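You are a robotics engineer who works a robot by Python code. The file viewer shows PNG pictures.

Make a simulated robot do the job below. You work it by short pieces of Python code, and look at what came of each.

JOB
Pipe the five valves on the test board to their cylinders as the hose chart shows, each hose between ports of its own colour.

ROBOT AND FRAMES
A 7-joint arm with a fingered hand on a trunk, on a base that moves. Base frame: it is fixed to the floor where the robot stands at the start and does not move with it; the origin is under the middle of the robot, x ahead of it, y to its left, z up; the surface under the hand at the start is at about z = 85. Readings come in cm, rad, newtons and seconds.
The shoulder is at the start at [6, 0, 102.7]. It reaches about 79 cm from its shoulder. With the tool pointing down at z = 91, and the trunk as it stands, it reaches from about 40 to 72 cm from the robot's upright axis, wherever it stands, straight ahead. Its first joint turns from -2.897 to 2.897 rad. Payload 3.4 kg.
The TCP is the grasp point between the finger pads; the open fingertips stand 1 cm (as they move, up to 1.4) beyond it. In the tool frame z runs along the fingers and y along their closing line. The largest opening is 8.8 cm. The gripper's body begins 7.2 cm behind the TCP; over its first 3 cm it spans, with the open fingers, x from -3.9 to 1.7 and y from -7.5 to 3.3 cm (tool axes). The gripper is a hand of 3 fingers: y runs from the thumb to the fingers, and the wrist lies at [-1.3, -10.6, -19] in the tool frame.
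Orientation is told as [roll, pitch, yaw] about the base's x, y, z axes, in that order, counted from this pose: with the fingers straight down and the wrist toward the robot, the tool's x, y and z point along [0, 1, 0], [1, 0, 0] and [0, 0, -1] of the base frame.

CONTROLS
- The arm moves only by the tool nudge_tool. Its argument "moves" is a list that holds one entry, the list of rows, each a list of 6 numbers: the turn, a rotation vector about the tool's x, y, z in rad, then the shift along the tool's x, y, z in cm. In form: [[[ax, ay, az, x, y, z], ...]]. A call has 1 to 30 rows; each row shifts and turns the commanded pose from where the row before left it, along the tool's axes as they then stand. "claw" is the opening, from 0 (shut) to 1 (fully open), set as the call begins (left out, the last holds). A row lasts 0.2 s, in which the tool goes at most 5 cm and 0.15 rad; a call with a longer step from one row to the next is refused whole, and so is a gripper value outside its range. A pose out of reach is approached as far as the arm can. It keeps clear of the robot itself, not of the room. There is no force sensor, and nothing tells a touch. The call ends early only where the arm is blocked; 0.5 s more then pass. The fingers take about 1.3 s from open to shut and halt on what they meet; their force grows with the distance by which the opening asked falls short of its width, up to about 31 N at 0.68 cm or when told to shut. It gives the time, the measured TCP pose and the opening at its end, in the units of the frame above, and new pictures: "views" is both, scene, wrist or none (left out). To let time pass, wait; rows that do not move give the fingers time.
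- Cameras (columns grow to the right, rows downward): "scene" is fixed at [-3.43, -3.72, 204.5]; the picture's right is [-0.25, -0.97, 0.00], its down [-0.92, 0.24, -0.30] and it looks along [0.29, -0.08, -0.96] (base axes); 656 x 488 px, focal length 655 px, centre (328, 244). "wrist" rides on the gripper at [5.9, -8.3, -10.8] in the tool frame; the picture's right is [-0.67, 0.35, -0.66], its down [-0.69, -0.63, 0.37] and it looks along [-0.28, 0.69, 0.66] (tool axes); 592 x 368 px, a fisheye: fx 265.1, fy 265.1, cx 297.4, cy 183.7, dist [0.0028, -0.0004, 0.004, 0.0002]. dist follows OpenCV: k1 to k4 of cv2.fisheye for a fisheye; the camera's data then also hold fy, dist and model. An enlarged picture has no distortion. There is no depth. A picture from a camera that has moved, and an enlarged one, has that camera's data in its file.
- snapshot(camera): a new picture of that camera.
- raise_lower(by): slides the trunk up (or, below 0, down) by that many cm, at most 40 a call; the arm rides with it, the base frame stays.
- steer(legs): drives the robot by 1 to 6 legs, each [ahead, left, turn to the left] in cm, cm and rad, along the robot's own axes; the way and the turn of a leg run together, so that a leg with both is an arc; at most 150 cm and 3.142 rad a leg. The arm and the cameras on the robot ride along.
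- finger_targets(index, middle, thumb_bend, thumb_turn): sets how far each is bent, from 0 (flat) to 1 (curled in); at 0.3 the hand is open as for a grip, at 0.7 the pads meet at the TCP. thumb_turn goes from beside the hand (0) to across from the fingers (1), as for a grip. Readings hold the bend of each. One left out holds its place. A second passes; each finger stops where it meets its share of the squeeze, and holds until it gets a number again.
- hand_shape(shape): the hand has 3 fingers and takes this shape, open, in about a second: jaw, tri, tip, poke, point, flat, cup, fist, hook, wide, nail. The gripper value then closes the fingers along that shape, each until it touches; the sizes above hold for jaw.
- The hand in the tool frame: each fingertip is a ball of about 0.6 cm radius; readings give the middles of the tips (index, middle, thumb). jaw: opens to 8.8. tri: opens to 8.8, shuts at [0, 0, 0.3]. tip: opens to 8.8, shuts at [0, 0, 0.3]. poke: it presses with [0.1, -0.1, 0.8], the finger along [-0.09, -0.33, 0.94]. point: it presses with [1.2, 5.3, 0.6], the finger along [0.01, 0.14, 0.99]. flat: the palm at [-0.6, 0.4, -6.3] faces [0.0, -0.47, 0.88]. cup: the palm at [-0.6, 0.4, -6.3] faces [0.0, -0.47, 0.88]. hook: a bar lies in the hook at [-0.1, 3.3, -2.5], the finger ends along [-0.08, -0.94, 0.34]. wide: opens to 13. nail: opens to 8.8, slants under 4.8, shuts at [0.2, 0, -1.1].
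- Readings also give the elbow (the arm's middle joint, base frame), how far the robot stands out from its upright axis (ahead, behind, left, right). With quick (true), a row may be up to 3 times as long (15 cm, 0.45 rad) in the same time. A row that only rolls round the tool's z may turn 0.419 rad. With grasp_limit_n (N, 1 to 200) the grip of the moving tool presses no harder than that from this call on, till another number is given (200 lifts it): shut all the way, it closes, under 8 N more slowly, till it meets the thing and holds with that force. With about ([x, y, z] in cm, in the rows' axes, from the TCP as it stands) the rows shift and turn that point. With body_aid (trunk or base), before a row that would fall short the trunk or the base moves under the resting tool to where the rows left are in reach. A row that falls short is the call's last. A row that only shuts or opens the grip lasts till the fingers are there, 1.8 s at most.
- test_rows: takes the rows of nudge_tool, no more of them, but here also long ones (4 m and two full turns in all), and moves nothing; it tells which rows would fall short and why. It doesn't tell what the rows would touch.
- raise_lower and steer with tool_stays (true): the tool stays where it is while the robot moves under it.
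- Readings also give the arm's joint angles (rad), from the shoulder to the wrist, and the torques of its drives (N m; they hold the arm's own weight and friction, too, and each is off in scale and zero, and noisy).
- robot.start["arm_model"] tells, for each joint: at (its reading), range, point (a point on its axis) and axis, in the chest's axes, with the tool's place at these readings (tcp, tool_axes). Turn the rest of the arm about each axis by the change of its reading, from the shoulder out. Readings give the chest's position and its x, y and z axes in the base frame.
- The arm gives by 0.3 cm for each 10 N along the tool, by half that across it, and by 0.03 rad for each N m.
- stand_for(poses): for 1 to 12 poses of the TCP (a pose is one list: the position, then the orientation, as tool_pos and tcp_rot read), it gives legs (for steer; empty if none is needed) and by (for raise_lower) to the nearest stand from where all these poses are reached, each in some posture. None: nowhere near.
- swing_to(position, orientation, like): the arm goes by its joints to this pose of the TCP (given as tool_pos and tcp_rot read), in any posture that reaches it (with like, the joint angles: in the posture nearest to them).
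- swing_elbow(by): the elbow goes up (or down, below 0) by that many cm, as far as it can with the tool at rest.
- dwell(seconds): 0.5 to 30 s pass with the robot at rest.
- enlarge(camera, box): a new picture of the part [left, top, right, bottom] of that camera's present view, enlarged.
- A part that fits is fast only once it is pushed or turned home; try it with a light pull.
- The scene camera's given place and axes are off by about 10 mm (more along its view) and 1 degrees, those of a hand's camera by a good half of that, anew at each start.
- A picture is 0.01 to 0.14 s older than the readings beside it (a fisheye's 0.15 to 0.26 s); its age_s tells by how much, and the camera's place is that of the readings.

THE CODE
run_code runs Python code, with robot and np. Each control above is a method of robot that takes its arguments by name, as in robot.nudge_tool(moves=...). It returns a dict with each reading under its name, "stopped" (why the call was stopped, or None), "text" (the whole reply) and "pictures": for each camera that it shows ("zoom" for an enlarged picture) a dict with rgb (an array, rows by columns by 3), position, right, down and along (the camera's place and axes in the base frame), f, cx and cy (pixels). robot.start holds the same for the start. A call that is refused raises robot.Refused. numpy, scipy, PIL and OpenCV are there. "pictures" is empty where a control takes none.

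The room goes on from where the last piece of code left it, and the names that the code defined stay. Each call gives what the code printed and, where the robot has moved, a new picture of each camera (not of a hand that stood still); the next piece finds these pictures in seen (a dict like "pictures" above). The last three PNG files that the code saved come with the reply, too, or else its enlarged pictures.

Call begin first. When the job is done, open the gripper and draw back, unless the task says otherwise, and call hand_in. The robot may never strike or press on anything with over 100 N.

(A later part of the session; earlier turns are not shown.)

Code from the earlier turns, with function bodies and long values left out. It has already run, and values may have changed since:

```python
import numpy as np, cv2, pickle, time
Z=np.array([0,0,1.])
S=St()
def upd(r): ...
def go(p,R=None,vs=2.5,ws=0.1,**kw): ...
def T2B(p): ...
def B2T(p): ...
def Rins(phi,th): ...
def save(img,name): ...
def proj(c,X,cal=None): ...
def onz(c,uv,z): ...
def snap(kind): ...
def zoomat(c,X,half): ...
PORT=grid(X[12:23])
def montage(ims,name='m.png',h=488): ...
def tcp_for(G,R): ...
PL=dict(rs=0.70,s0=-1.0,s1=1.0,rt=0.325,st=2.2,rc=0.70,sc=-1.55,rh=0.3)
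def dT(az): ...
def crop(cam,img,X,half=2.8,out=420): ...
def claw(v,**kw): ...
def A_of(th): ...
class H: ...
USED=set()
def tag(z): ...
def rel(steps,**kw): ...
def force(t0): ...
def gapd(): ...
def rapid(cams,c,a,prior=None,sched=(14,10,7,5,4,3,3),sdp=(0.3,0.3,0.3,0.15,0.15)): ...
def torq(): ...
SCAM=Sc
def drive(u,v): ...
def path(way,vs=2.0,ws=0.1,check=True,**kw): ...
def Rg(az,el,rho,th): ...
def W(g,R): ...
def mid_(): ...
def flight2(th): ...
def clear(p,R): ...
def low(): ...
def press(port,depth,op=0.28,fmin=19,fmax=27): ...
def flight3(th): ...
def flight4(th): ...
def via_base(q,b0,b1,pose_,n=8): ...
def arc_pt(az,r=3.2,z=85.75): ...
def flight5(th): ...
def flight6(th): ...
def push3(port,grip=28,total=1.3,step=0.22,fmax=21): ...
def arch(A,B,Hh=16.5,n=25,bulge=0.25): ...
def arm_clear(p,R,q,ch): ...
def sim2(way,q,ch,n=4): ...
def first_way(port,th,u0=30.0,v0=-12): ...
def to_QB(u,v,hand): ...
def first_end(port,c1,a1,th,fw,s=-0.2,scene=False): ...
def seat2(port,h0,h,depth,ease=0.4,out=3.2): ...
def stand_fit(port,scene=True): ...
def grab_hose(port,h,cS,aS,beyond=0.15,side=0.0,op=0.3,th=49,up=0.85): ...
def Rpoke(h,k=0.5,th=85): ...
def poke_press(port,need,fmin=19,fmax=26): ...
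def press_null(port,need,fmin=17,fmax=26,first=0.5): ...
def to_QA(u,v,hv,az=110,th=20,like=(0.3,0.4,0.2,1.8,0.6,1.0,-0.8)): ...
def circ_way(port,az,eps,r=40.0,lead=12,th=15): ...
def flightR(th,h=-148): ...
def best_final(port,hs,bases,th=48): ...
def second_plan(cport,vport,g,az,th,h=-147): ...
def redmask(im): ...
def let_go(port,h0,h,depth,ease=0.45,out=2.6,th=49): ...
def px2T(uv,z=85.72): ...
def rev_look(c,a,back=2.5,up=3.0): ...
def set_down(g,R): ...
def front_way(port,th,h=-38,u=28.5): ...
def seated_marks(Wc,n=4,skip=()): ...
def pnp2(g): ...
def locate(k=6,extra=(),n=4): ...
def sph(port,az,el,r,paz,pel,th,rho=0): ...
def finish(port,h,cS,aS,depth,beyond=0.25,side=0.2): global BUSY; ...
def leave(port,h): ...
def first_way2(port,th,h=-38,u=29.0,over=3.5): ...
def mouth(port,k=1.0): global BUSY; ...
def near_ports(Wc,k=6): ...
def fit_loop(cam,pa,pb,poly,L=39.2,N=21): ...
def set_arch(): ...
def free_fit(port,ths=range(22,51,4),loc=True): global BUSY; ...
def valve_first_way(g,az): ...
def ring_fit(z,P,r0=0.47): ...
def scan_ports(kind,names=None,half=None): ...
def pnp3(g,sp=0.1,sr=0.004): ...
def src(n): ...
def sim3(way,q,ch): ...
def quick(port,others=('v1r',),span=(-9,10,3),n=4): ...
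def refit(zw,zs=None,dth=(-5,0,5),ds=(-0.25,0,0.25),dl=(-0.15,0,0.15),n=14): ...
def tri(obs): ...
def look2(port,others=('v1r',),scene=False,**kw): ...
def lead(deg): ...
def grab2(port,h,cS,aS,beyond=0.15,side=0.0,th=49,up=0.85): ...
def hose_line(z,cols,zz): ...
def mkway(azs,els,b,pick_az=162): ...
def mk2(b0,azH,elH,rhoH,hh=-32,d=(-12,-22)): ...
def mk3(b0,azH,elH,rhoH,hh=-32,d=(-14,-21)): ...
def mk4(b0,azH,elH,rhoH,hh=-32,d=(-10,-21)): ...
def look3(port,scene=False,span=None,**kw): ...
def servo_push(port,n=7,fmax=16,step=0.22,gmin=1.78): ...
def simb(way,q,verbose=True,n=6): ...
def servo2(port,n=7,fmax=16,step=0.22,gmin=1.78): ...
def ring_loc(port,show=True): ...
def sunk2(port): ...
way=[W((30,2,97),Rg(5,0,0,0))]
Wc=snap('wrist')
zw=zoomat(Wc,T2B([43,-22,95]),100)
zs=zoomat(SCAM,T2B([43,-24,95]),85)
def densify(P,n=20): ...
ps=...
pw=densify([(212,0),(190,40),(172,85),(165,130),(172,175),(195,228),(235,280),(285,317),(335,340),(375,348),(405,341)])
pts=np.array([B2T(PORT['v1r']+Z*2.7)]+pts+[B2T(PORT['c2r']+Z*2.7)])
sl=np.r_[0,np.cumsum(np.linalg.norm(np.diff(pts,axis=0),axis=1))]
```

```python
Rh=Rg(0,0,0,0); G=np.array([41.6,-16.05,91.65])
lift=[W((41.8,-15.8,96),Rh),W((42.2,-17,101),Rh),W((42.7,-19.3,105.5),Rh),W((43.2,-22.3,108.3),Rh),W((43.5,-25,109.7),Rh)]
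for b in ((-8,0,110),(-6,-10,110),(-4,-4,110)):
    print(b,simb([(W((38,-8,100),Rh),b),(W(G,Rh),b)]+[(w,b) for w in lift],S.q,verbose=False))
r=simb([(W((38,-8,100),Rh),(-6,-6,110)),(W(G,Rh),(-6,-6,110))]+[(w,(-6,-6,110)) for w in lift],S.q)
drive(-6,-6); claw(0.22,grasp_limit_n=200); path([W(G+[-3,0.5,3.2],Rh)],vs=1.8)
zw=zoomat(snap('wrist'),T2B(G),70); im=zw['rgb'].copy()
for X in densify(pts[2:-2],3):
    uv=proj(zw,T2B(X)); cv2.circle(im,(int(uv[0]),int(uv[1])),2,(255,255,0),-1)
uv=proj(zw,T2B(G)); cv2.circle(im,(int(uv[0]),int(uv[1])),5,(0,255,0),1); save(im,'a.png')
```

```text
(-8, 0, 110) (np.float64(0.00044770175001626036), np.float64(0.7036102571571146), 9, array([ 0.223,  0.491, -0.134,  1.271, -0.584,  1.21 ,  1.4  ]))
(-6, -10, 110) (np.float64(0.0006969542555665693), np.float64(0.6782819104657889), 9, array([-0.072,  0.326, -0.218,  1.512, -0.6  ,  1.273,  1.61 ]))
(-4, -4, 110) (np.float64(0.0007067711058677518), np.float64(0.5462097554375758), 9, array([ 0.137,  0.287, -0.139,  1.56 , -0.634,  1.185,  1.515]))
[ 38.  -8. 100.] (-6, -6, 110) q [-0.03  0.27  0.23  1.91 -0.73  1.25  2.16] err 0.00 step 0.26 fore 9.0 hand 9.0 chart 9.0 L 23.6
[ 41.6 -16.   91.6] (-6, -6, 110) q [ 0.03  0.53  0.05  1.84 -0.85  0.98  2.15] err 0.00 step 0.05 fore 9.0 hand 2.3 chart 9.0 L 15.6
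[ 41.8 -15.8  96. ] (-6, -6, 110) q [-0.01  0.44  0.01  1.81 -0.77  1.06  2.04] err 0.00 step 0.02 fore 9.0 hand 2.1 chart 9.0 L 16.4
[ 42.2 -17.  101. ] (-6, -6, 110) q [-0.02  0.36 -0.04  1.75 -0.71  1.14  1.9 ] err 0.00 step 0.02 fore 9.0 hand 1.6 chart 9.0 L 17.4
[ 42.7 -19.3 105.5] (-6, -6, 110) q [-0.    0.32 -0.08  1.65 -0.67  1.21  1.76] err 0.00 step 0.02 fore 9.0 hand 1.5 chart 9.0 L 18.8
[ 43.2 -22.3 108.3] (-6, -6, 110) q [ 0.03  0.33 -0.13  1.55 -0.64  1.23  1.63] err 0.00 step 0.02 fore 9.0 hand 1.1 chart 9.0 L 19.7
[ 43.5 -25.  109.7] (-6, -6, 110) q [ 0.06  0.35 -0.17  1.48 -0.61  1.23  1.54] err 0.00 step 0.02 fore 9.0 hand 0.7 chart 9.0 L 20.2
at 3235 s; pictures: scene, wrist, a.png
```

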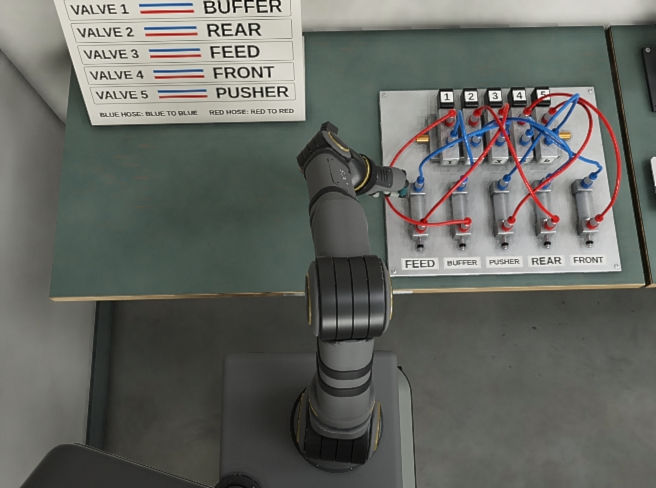

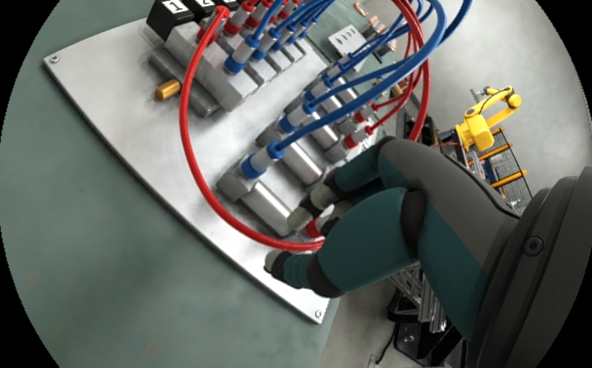

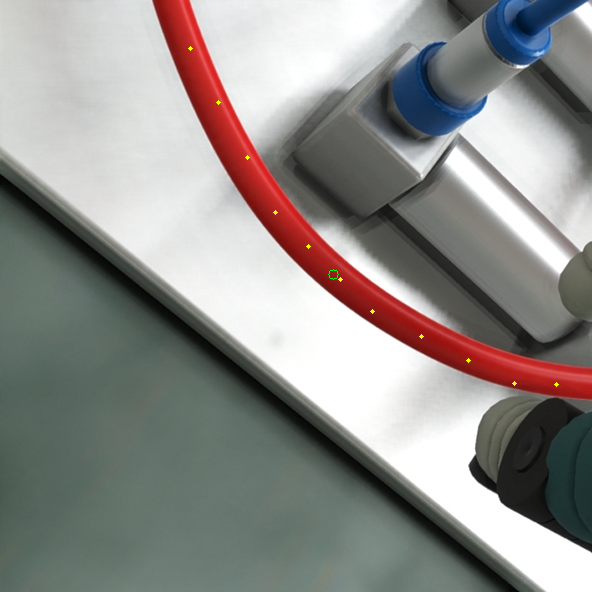

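```python
G=np.array([42.2,-16.15,91.6])
path([W(G+[0,0,2],Rh)],vs=1.2); go(tcp_for(T2B(G-[0,0,1.6]),Rh),Rh,vs=0.6)
claw(0,grasp_limit_n=5); print(gapd(),mid_()); H.t0=torq()
path([W((42.4,-15.8,95),Rh),W((43,-16.8,99.5),Rh),W((43.8,-18.8,103.8),Rh)],vs=0.9); print(gapd(),force(H.t0))
save(zoomat(SCAM,T2B([43,-24,100]),85)['rgb'],'a.png')
```

```text
0.8218272324521743 [0.07  0.025 0.265]
0.7335529974037321 [ 2.858  0.292 -0.337]
at 3243 s; pictures: scene, wrist, a.png
```

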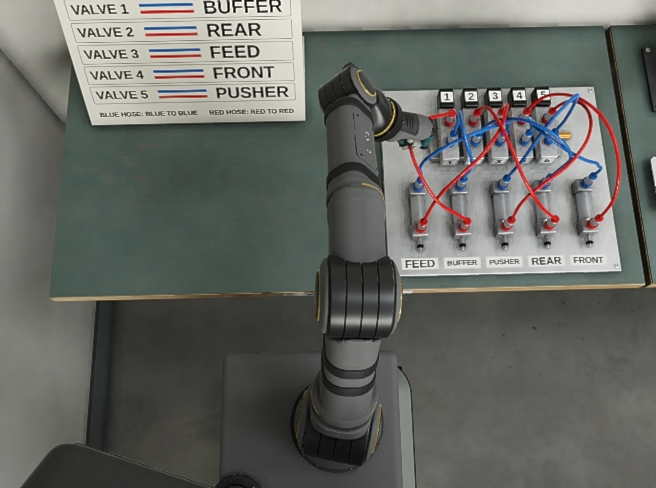

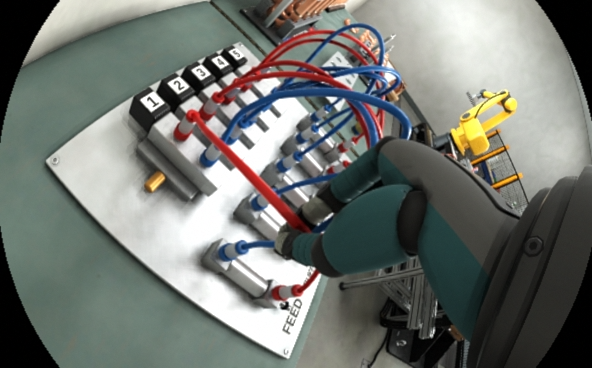

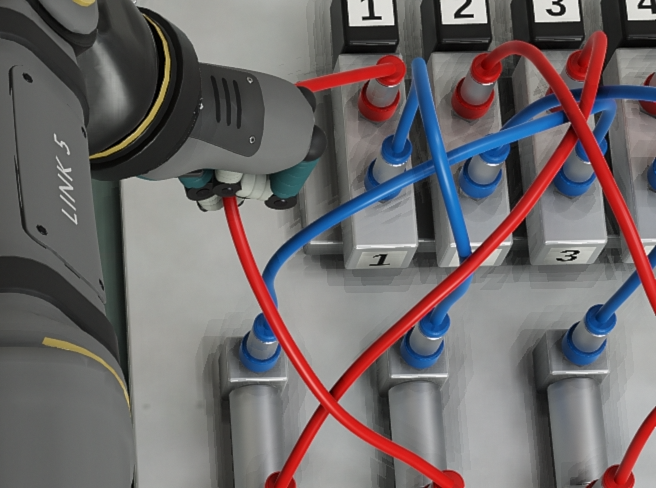

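```python
path([W((44.8,-21.3,106.6),Rh),W((45.6,-23.8,108.2),Rh)],vs=0.7); print(gapd(),force(H.t0))
save(zoomat(SCAM,T2B([43,-27,102]),85)['rgb'],'a.png')
```

```text
0.7137226352022192 [7.207 0.237 5.576]
at 3246 s; pictures: scene, wrist, a.png
```

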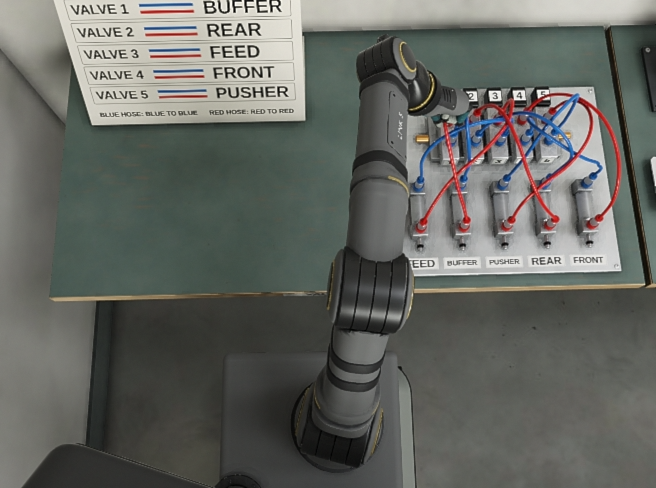

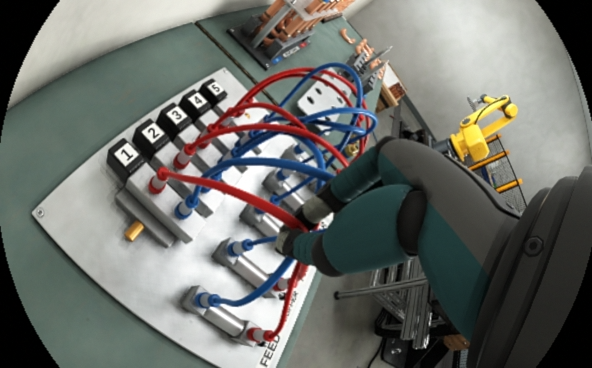

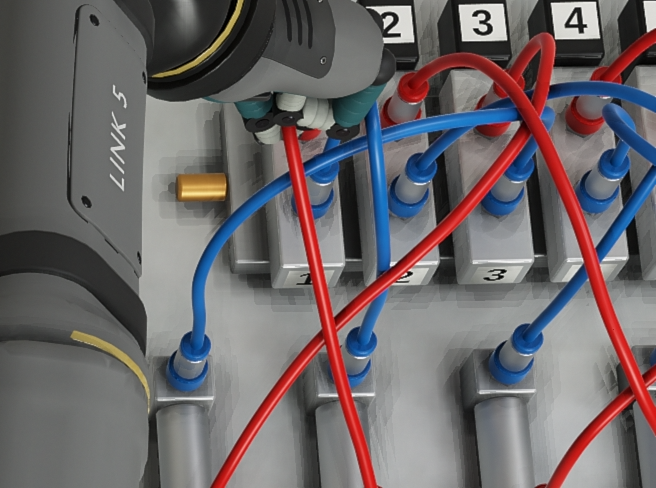

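```python
path([W((45.2,-24.3,107.4),Rh)],vs=0.5)
claw(0.2,grasp_limit_n=200)
go(S.p+Z*4.5+T2B([0,0.6,0]),Rh,vs=0.5)
upd(robot.dwell(seconds=2))
save(zoomat(SCAM,T2B([43,-27,102]),85)['rgb'],'a.png')
```

```text
at 3252 s; pictures: scene, wrist, a.png
```

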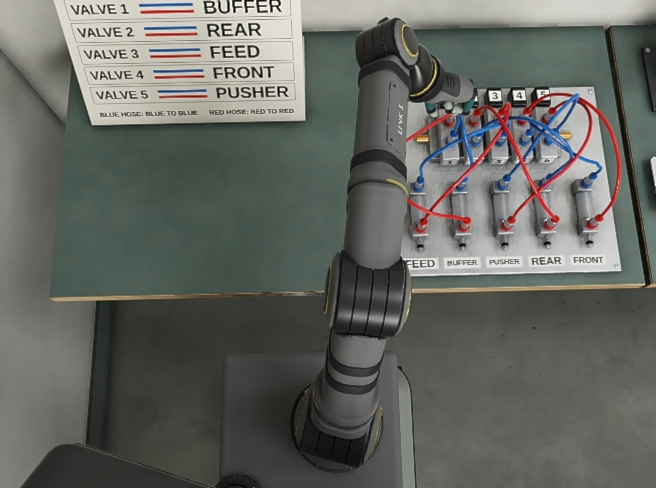

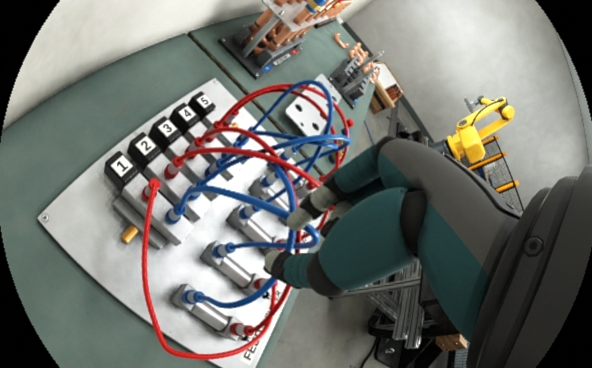

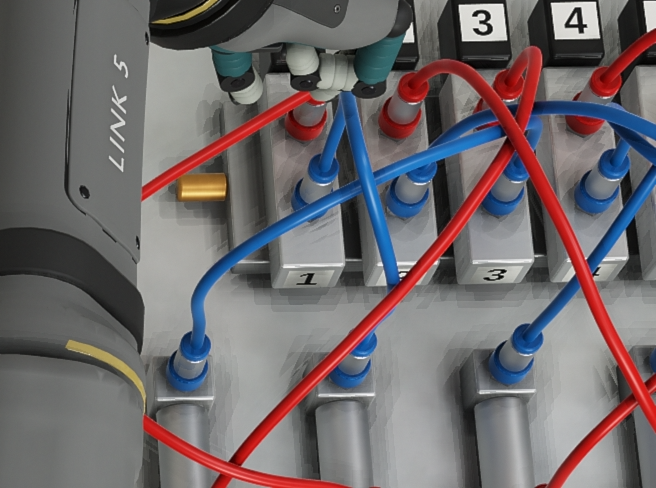

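```python
path([W((40,-12,116),Rh),W((30,4,104),Rh),W((28,4,98),Rg(5,0,0,0))],vs=2.0)
drive(-10,0)
Wc=snap('wrist'); zw=zoomat(Wc,T2B([43,-22,97]),110); zs=zoomat(SCAM,T2B([43,-24,97]),85)
montage([zw['rgb'],zs['rgb']],'a.png',592)
```

```text
at 3259 s; pictures: scene, wrist, a.png
```

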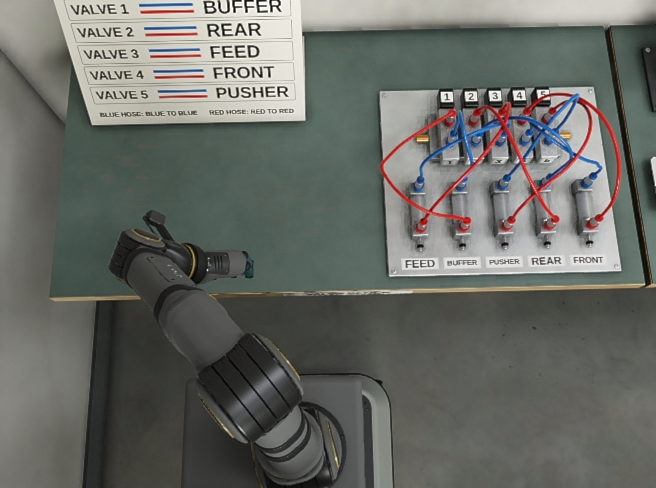

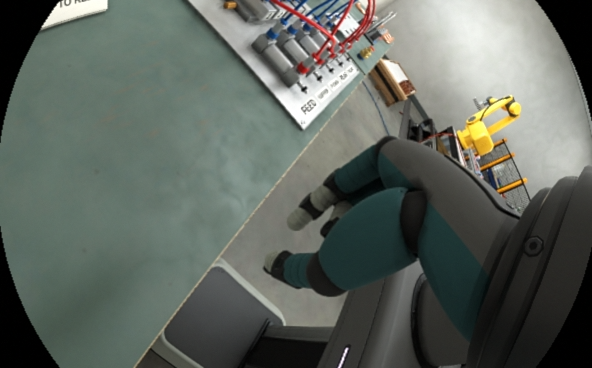

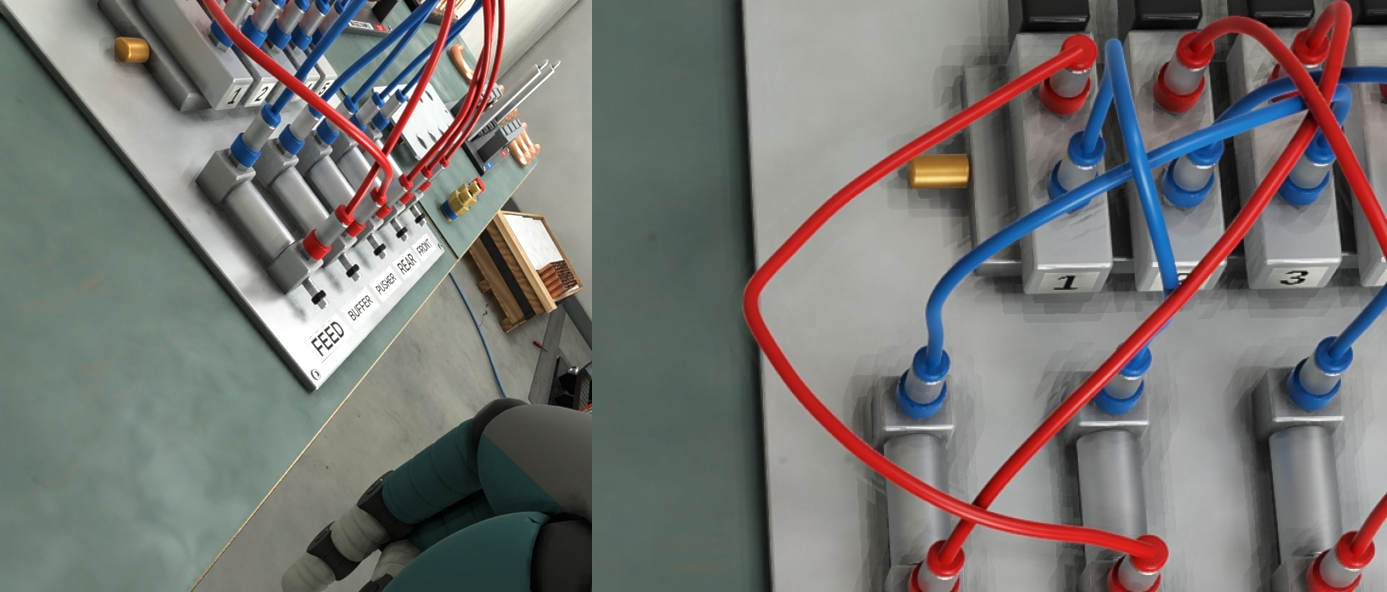

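```python
names=[k+str(i)+c_ for k,c_ in (('v','r'),('v','b'),('c','b'),('c','r')) for i in range(1,6)]
tiles=[]; SD={}
for n in names:
    P=PORT[n]; H.col=n[-1]; z=tag(zoomat(SCAM,P+Z*1.5,40)); z['sunk']=P[2]+0.03
    out=[rapid([z],P+Z*(PL['st']-d),-Z,lambda c,a:np.r_[a[:2]/0.004,(c-P)[:2]/0.008],sched=(6,4,3,3)) for d in (0.6,0.8,1.0,1.2)]
    c,a,v=max(out,key=lambda b:b[2]); SD[n]=(round(P[2]-(c+a*PL['st'])[2],2),round(v,2))
    tiles.append(crop(z,z['rgb'],P+Z*1.0,2.2,250))
print(SD)
save(np.vstack([np.hstack(tiles[i*5:i*5+5]) for i in range(4)]),'a.png')
```

```text
{'v1r': (np.float64(1.22), 0.58), 'v2r': (np.float64(1.2), 0.68), 'v3r': (np.float64(1.11), 0.26), 'v4r': (np.float64(1.07), 0.5), 'v5r': (np.float64(1.1), 0.27), 'v1b': (np.float64(1.07), 0.4), 'v2b': (np.float64(1.16), 0.49), 'v3b': (np.float64(1.18), 0.35), 'v4b': (np.float64(1.26), 0.54), 'v5b': (np.float64(1.24), 0.34), 'c1b': (np.float64(1.18), 0.46), 'c2b': (np.float64(1.14), 0.27), 'c3b': (np.float64(1.19), 0.47), 'c4b': (np.float64(1.17), 0.17), 'c5b': (np.float64(1.2), 0.46), 'c1r': (np.float64(0.89), 0.54), 'c2r': (np.float64(1.16), 0.23), 'c3r': (np.float64(1.04), 0.54), 'c4r': (np.float64(1.25), 0.48), 'c5r': (np.float64(1.15), 0.44)}
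at 3259 s; pictures: a.png
```

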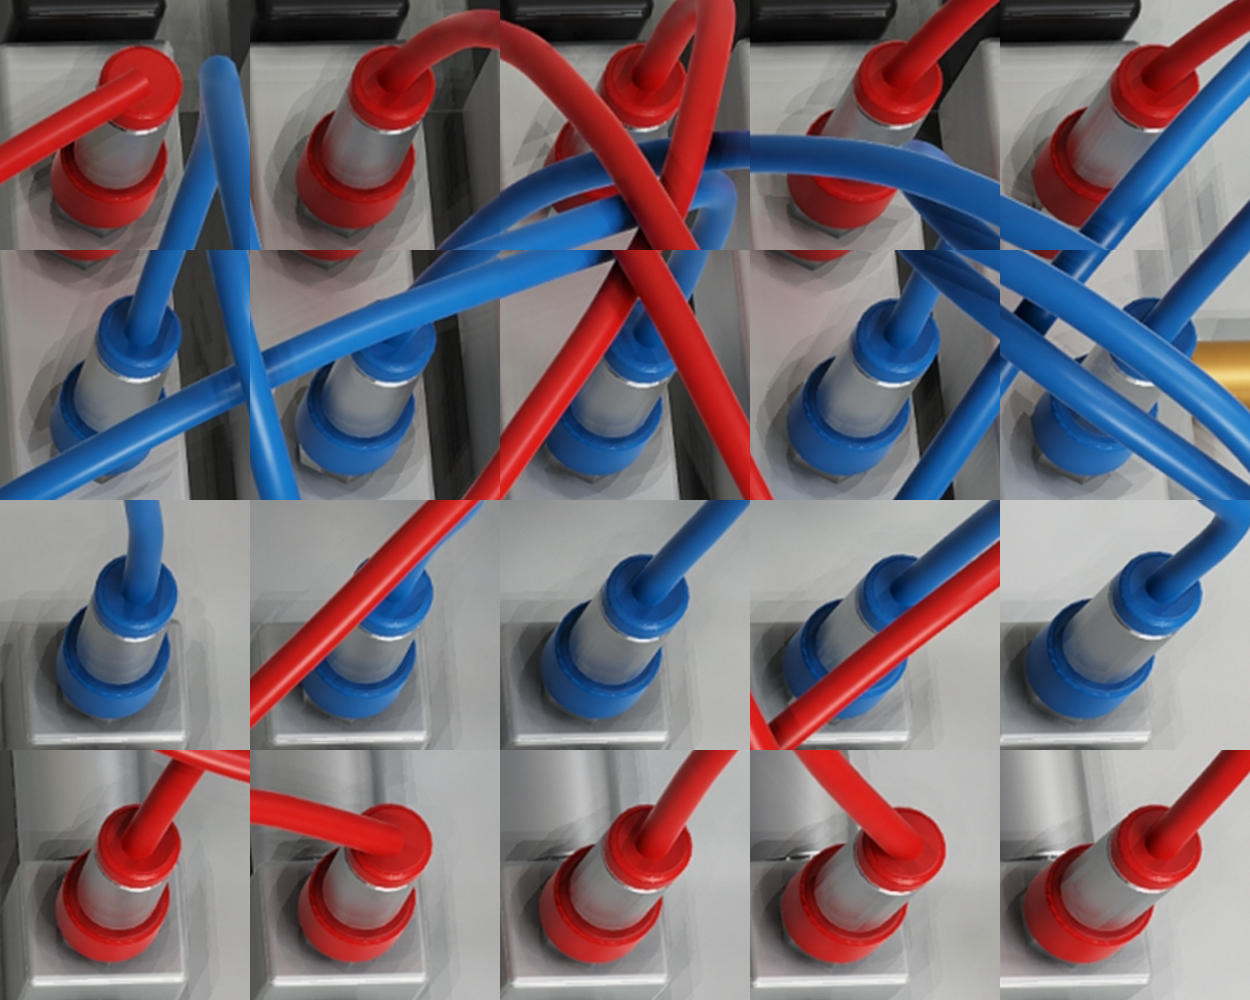

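```python
drive(-6,-6); path([W((41,-4,97),Rg(8,0,0,0))],vs=2.0)
Wc=snap('wrist'); zw=zoomat(Wc,T2B([45,-22,98]),120); zs=zoomat(SCAM,T2B([43,-24,97]),85); z3=zoomat(Wc,PORT['v1r']+Z*2,40)
save(zw['rgb'],'a.png'); save(zs['rgb'],'b.png'); save(z3['rgb'],'c.png')
```

```text
at 3262 s; pictures: scene, wrist, a.png, b.png, c.png
```

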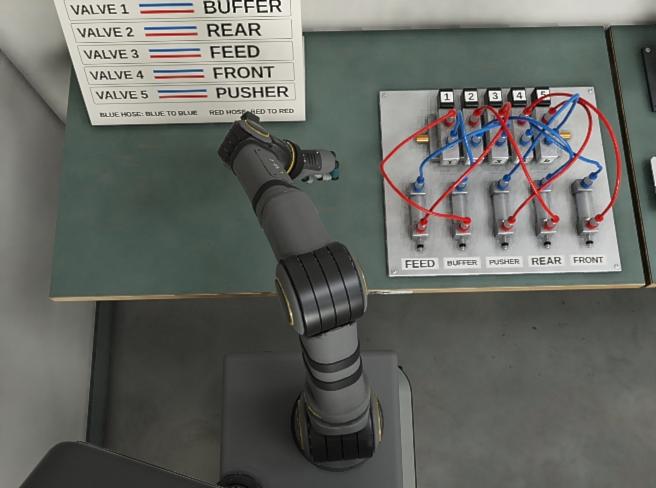

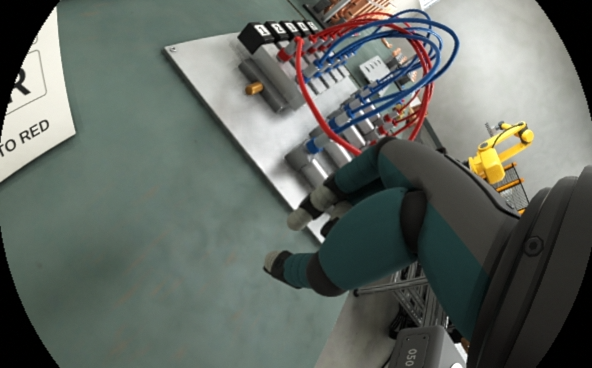

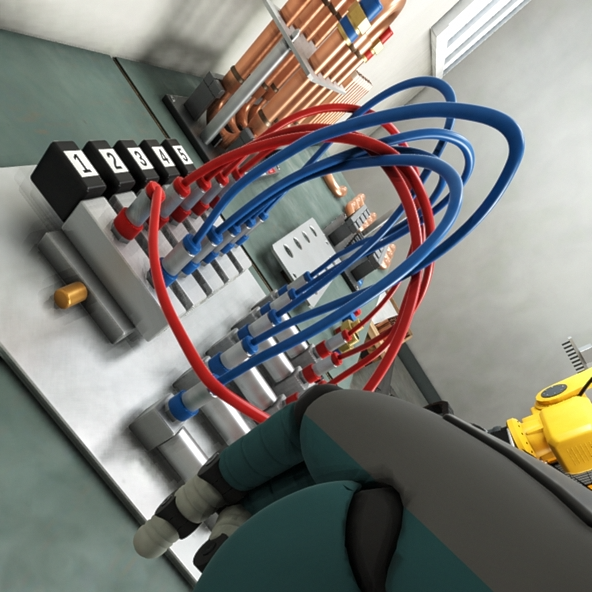

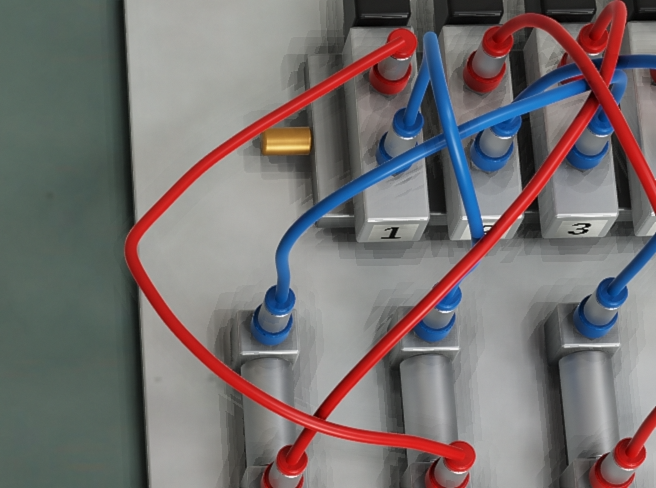

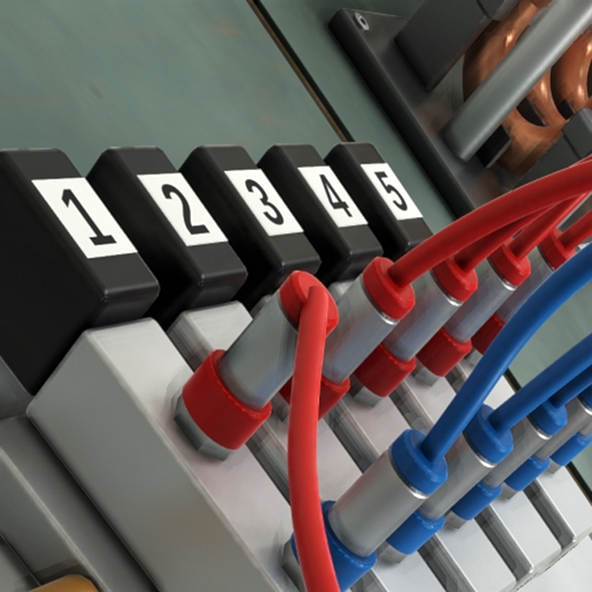

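```python
path([W((40,0,108),Rg(35,0,0,10))],vs=2.0); drive(1.8,-10); claw(0.3,grasp_limit_n=200); print(B2T(S.p))
h=-148; Rv=Rins(h,50); Pv=B2T(PORT['v1r'])
way=[W((54,-14,110),Rg(48,-10,0,40)),W((59,-25,106),Rg(42,-40,0,50)),W((57.2,-27.0,97.5),Rv),W(Pv+[2.4,1.5,1.7],Rv)]
sim2([(S.p,S.R)]+way,S.q,(S.cp,None)); path(way,vs=1.8,ws=0.1)
H.good=(T2B([0,0.15,0]),np.eye(3)); locate(k=7); print(B2T(H.p-S.p))
Wc=snap('wrist'); montage([zoomat(Wc,PORT['v1r']+Z*1.5,45)['rgb'],zoomat(SCAM,PORT['v1r']+Z*2,30)['rgb']],'a.png',560)
```

```text
[ 47.883  -3.98  108.27 ]
[ 47.9  -4.  108.3] q [-0.05 -0.02  0.35  2.01 -0.73  0.96  1.78] err 0.00 fore 9.0 hand 9.0 chart 9.0
[ 53.9 -14.1 110.2] q [ 0.06 -0.05 -0.07  2.08 -0.01  0.31  0.77] err 0.00 fore 9.0 hand 9.0 chart 9.0
[ 58.9 -25.1 106.3] q [ 0.11  0.34 -0.15  1.63 -0.33  0.57  0.88] err 0.00 fore 9.0 hand 7.0 chart 9.0
[ 57.3 -26.9  97.7] q [-0.13  1.   -0.3   0.99 -0.68  1.34  0.93] err 0.00 fore 9.0 hand 6.3 chart 6.1
[ 56.8 -27.1  94. ] q [-0.15  1.04 -0.32  1.04 -0.66  1.27  0.99] err 0.00 fore 9.0 hand 5.7 chart 6.2
  pnp fallback: few marks ['v1b']
[0.   0.15 0.  ]
at 3272 s; pictures: scene, wrist, a.png
```

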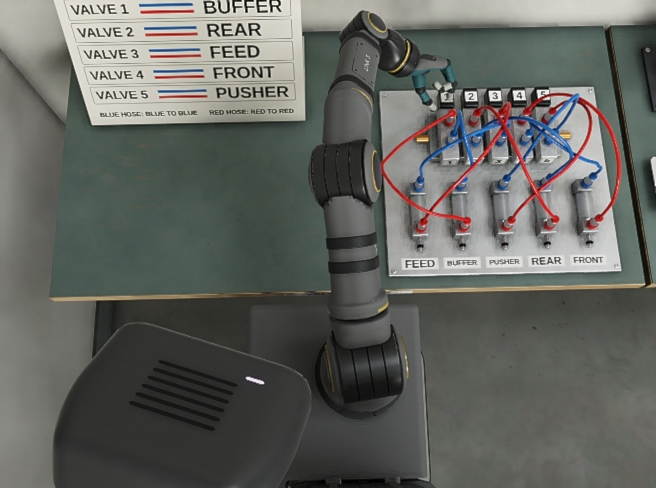

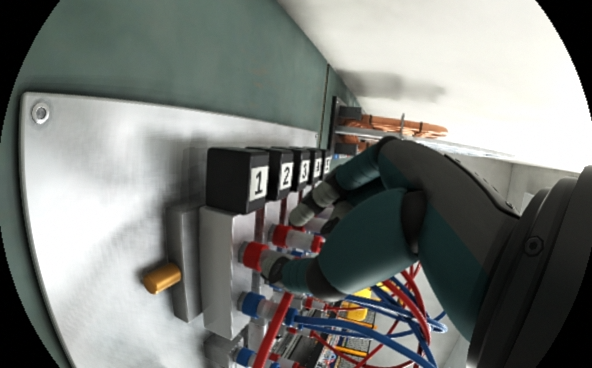

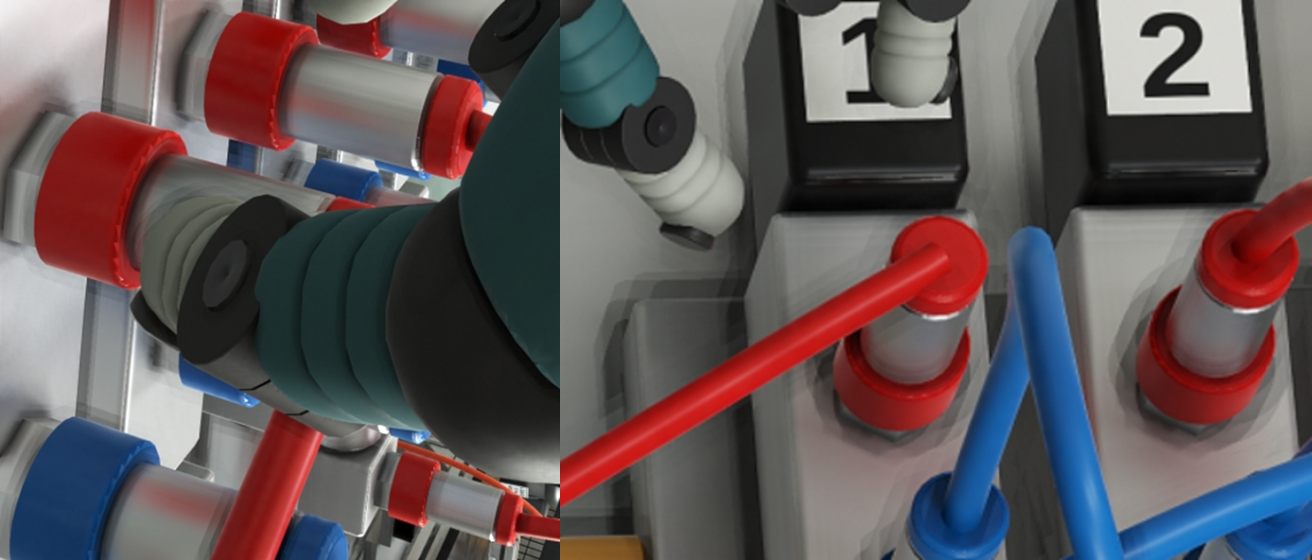

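```python
def tips_overlay(X,half=22):
    z=zoomat(SCAM,X,half); im=z['rgb'].copy()
    for t in (S.tips[0],S.tips[2]):
        uv=proj(z,S.p+H.good[0]+S.R@t); cv2.circle(im,(int(uv[0]),int(uv[1])),4,(255,255,0),-1)
    return im
im0=tips_overlay(T2B(Pv+[1.5,1,2]),28)
T=PORT['v1r']+Z*1.55+dT(h)*0.45
path([(tcp_for(T,Rv)-H.good[0],Rv)],vs=0.5,ws=0.06)
montage([im0,tips_overlay(PORT['v1r']+Z*2)],'a.png',488)
```

```text
at 3274 s; pictures: scene, wrist, a.png
```

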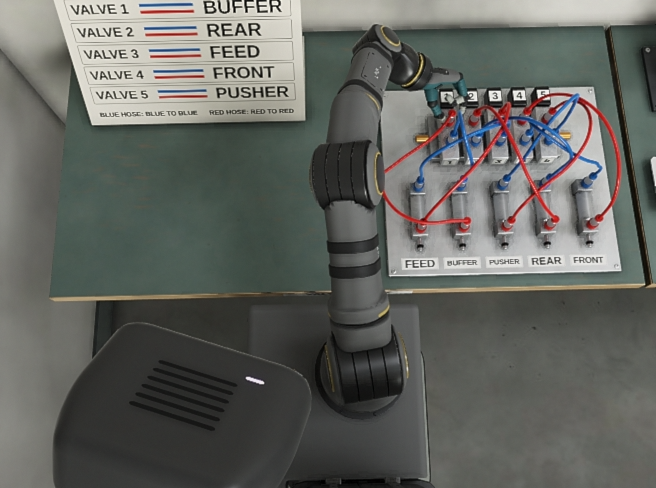

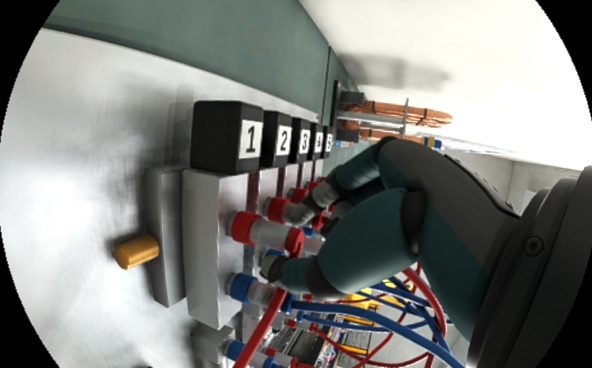

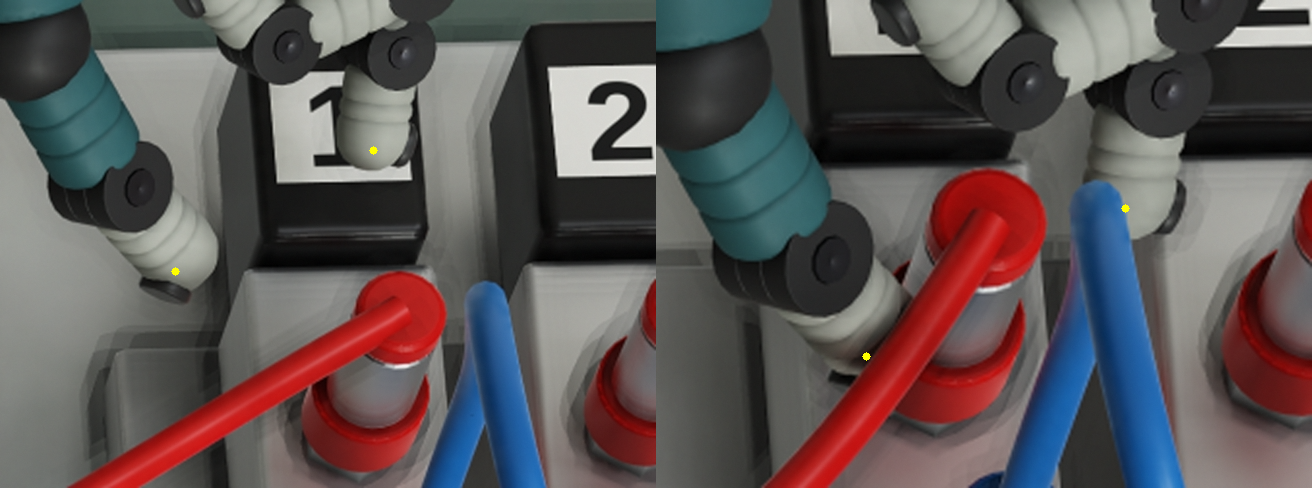

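```python
h=-138; Rv=Rins(h,33); P=PORT['v1r']
way=[(S.p-dT(-148)*1.8,S.R),(tcp_for(P+Z*0.8-dT(h)*1.3,Rv)-H.good[0],Rv),(tcp_for(P+Z*0.8+dT(h)*0.7,Rv)-H.good[0],Rv)]
sim2([(S.p,S.R)]+way,S.q,(S.cp,None)); path(way[:2],vs=0.5,ws=0.06); im0=tips_overlay(P+Z*2,26)
path(way[2:],vs=0.4)
montage([im0,tips_overlay(P+Z*2,26)],'a.png',488)
```

```text
[ 54.1 -29.   93.9] q [-0.17  0.95 -0.38  1.25 -0.67  1.16  1.02] err 0.00 fore 9.0 hand 3.1 chart 8.8
[ 55.6 -28.1  93.9] q [-0.17  1.01 -0.38  1.13 -0.64  1.21  0.99] err 0.00 fore 9.0 hand 3.5 chart 7.4
[ 55.4 -27.8  93. ] q [-0.26  1.12 -0.43  1.12 -0.77  1.25  0.87] err 0.00 fore 9.0 hand 4.5 chart 3.9
[ 53.9 -29.2  93. ] q [-0.28  1.07 -0.46  1.23 -0.78  1.18  0.9 ] err 0.00 fore 9.0 hand 3.2 chart 5.7
at 3278 s; pictures: scene, wrist, a.png
```

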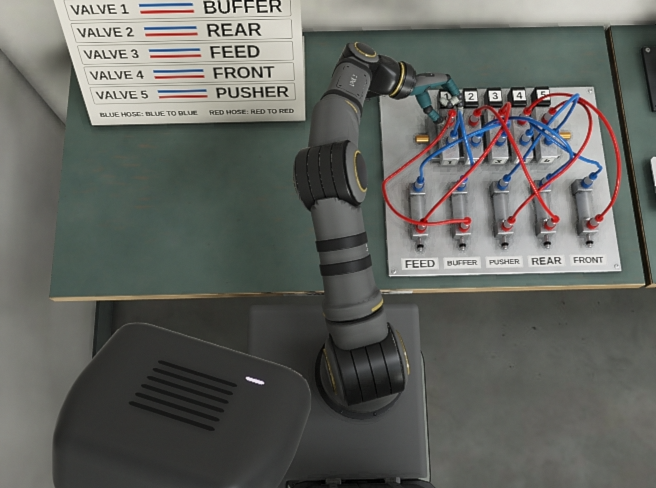

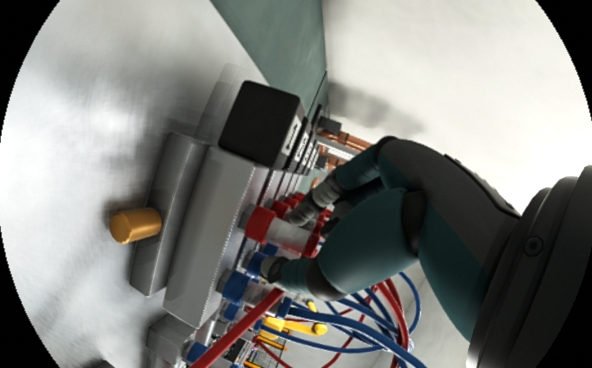

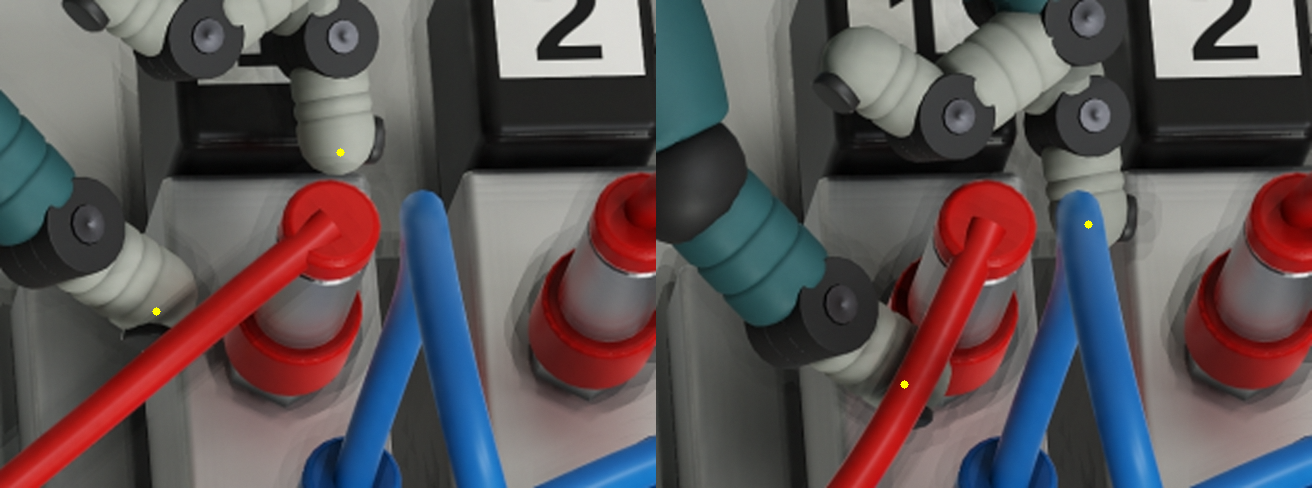

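```python
way=[(tcp_for(P+Z*1.8+dT(h)*1.1,Rv)-H.good[0],Rv),(tcp_for(P+Z*2.9+dT(h)*1.0,Rv)-H.good[0],Rv),(tcp_for(P+Z*3.6+dT(h)*0.7+dT(h+90)*0.3,Rv)-H.good[0],Rv)]
path(way,vs=0.35)
montage([zoomat(snap('wrist'),P+Z*3,50)['rgb'],tips_overlay(P+Z*3,26)],'a.png',488)
```

```text
at 3281 s; pictures: scene, wrist, a.png
```

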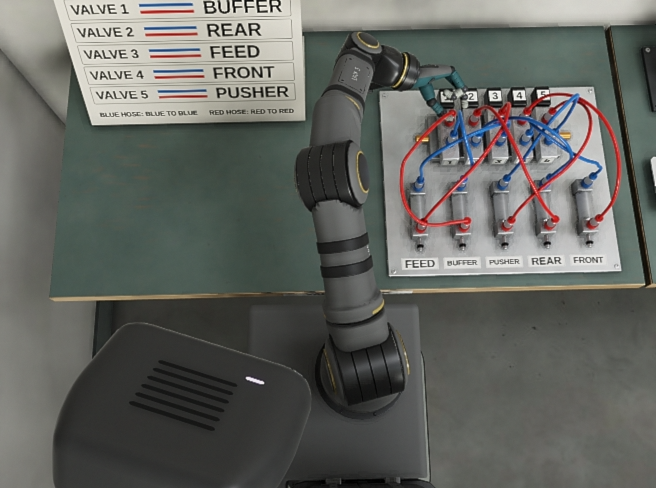

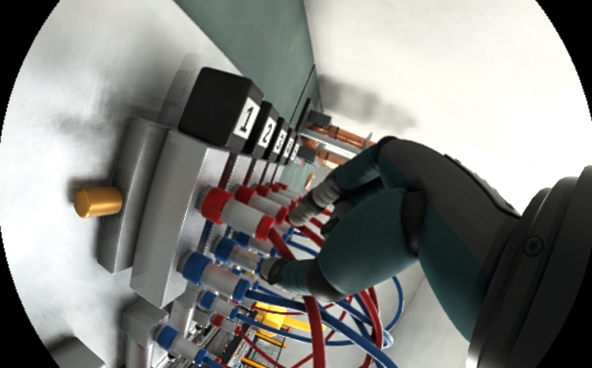

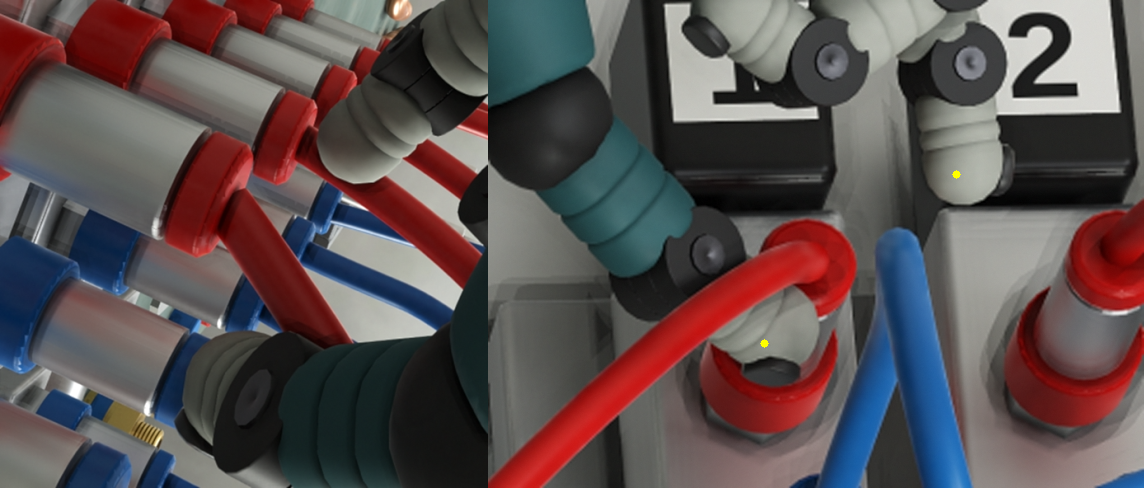

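```python
Rv=Rins(h,42)
path([(tcp_for(P+Z*3.65+dT(h)*0.3,Rv)-H.good[0],Rv)],vs=0.35,ws=0.04)
claw(0.0,grasp_limit_n=20); print(gapd(),mid_())
montage([zoomat(snap('wrist'),P+Z*3,50)['rgb'],tips_overlay(P+Z*3,26)],'a.png',488)
```

```text
1.3636348484840068 [-0.005 -0.365  0.335]
at 3284 s; pictures: scene, wrist, a.png
```

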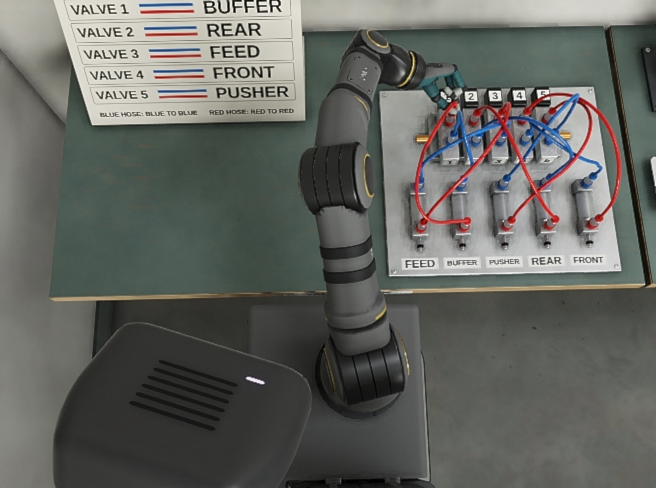

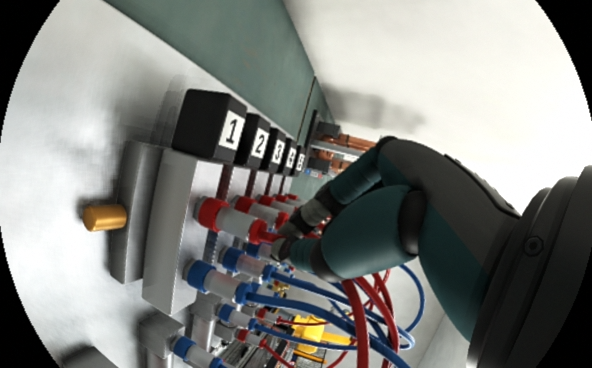

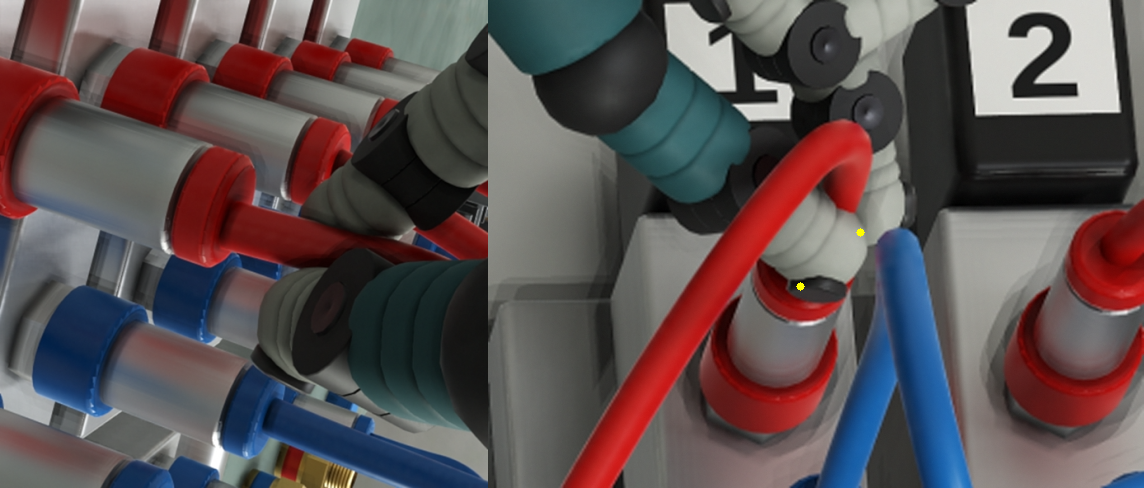

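```python
H.p,H.R=S.p+H.good[0],S.R.copy(); H.c=mid_(); H.a=A_of(42)
rel([(dT(h+90)*0.2-dT(h)*0.1,np.zeros(3),0.3)])
press_null('v1r',0.5,fmin=15,fmax=20,first=0.5)
im1=H.im
claw(0.0,grasp_limit_n=4)
H.p,H.R=S.p+H.good[0],S.R.copy(); print(B2T(H.p+H.R@mid_()-P),gapd())
montage([im1,tips_overlay(P+Z*3,26)],'a.png',488)
```

```text
press: gap 0.85 0.11/8(0,-1) 0.22/10(-0,1) 0.35/12(-3,2) 0.40/16(-1,0) 0.46/17(-3,3) 0.86/14(-1,1) 0.91/17(-1,2)
[-0.027 -0.642  3.325] 1.0211268285575499
at 3292 s; pictures: scene, wrist, a.png
```

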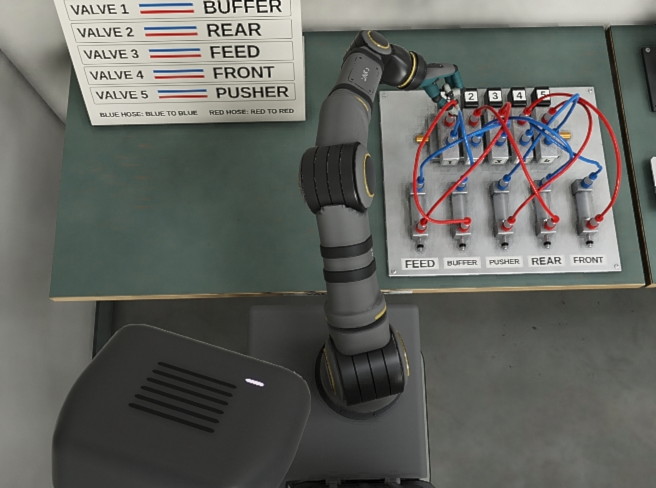

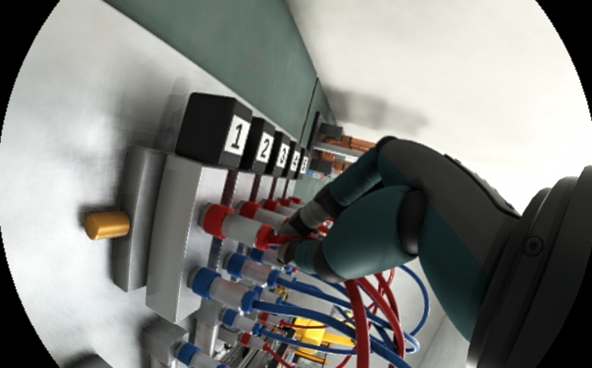

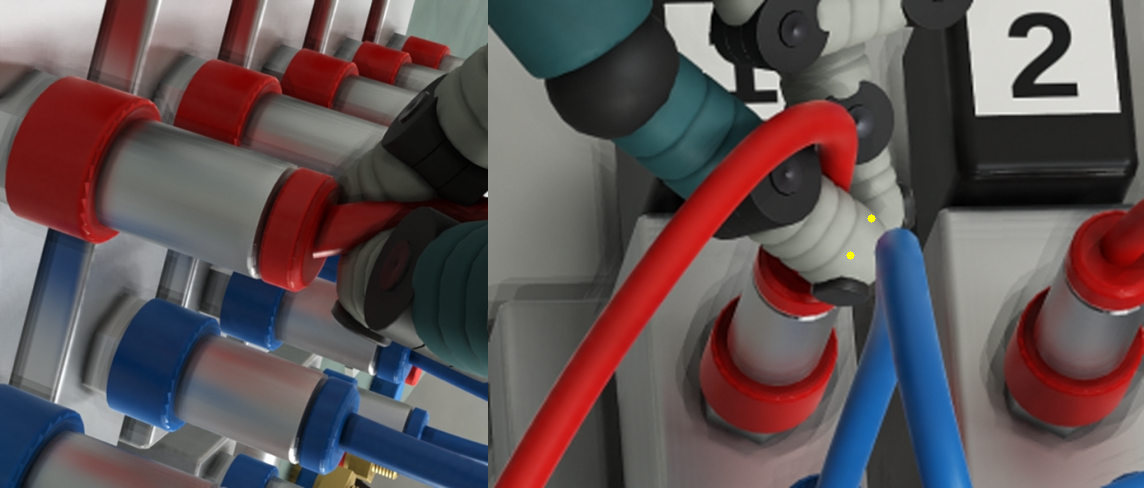

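```python
go(S.p+Z*0.4+T2B([0,0.3,0]),S.R,vs=0.4); claw(0.3,grasp_limit_n=200)
go(S.p+dT(35)*3.2+Z*0.3,S.R,vs=0.4)
path([W((58.5,-27,98),Rins(-148,52))],vs=0.8,ws=0.06); upd(robot.dwell(seconds=1.5))
montage([zoomat(snap('wrist'),P+Z*3,60)['rgb'],zoomat(SCAM,T2B([44,-25,98]),85)['rgb']],'a.png',560)
```

```text
at 3300 s; pictures: scene, wrist, a.png
```

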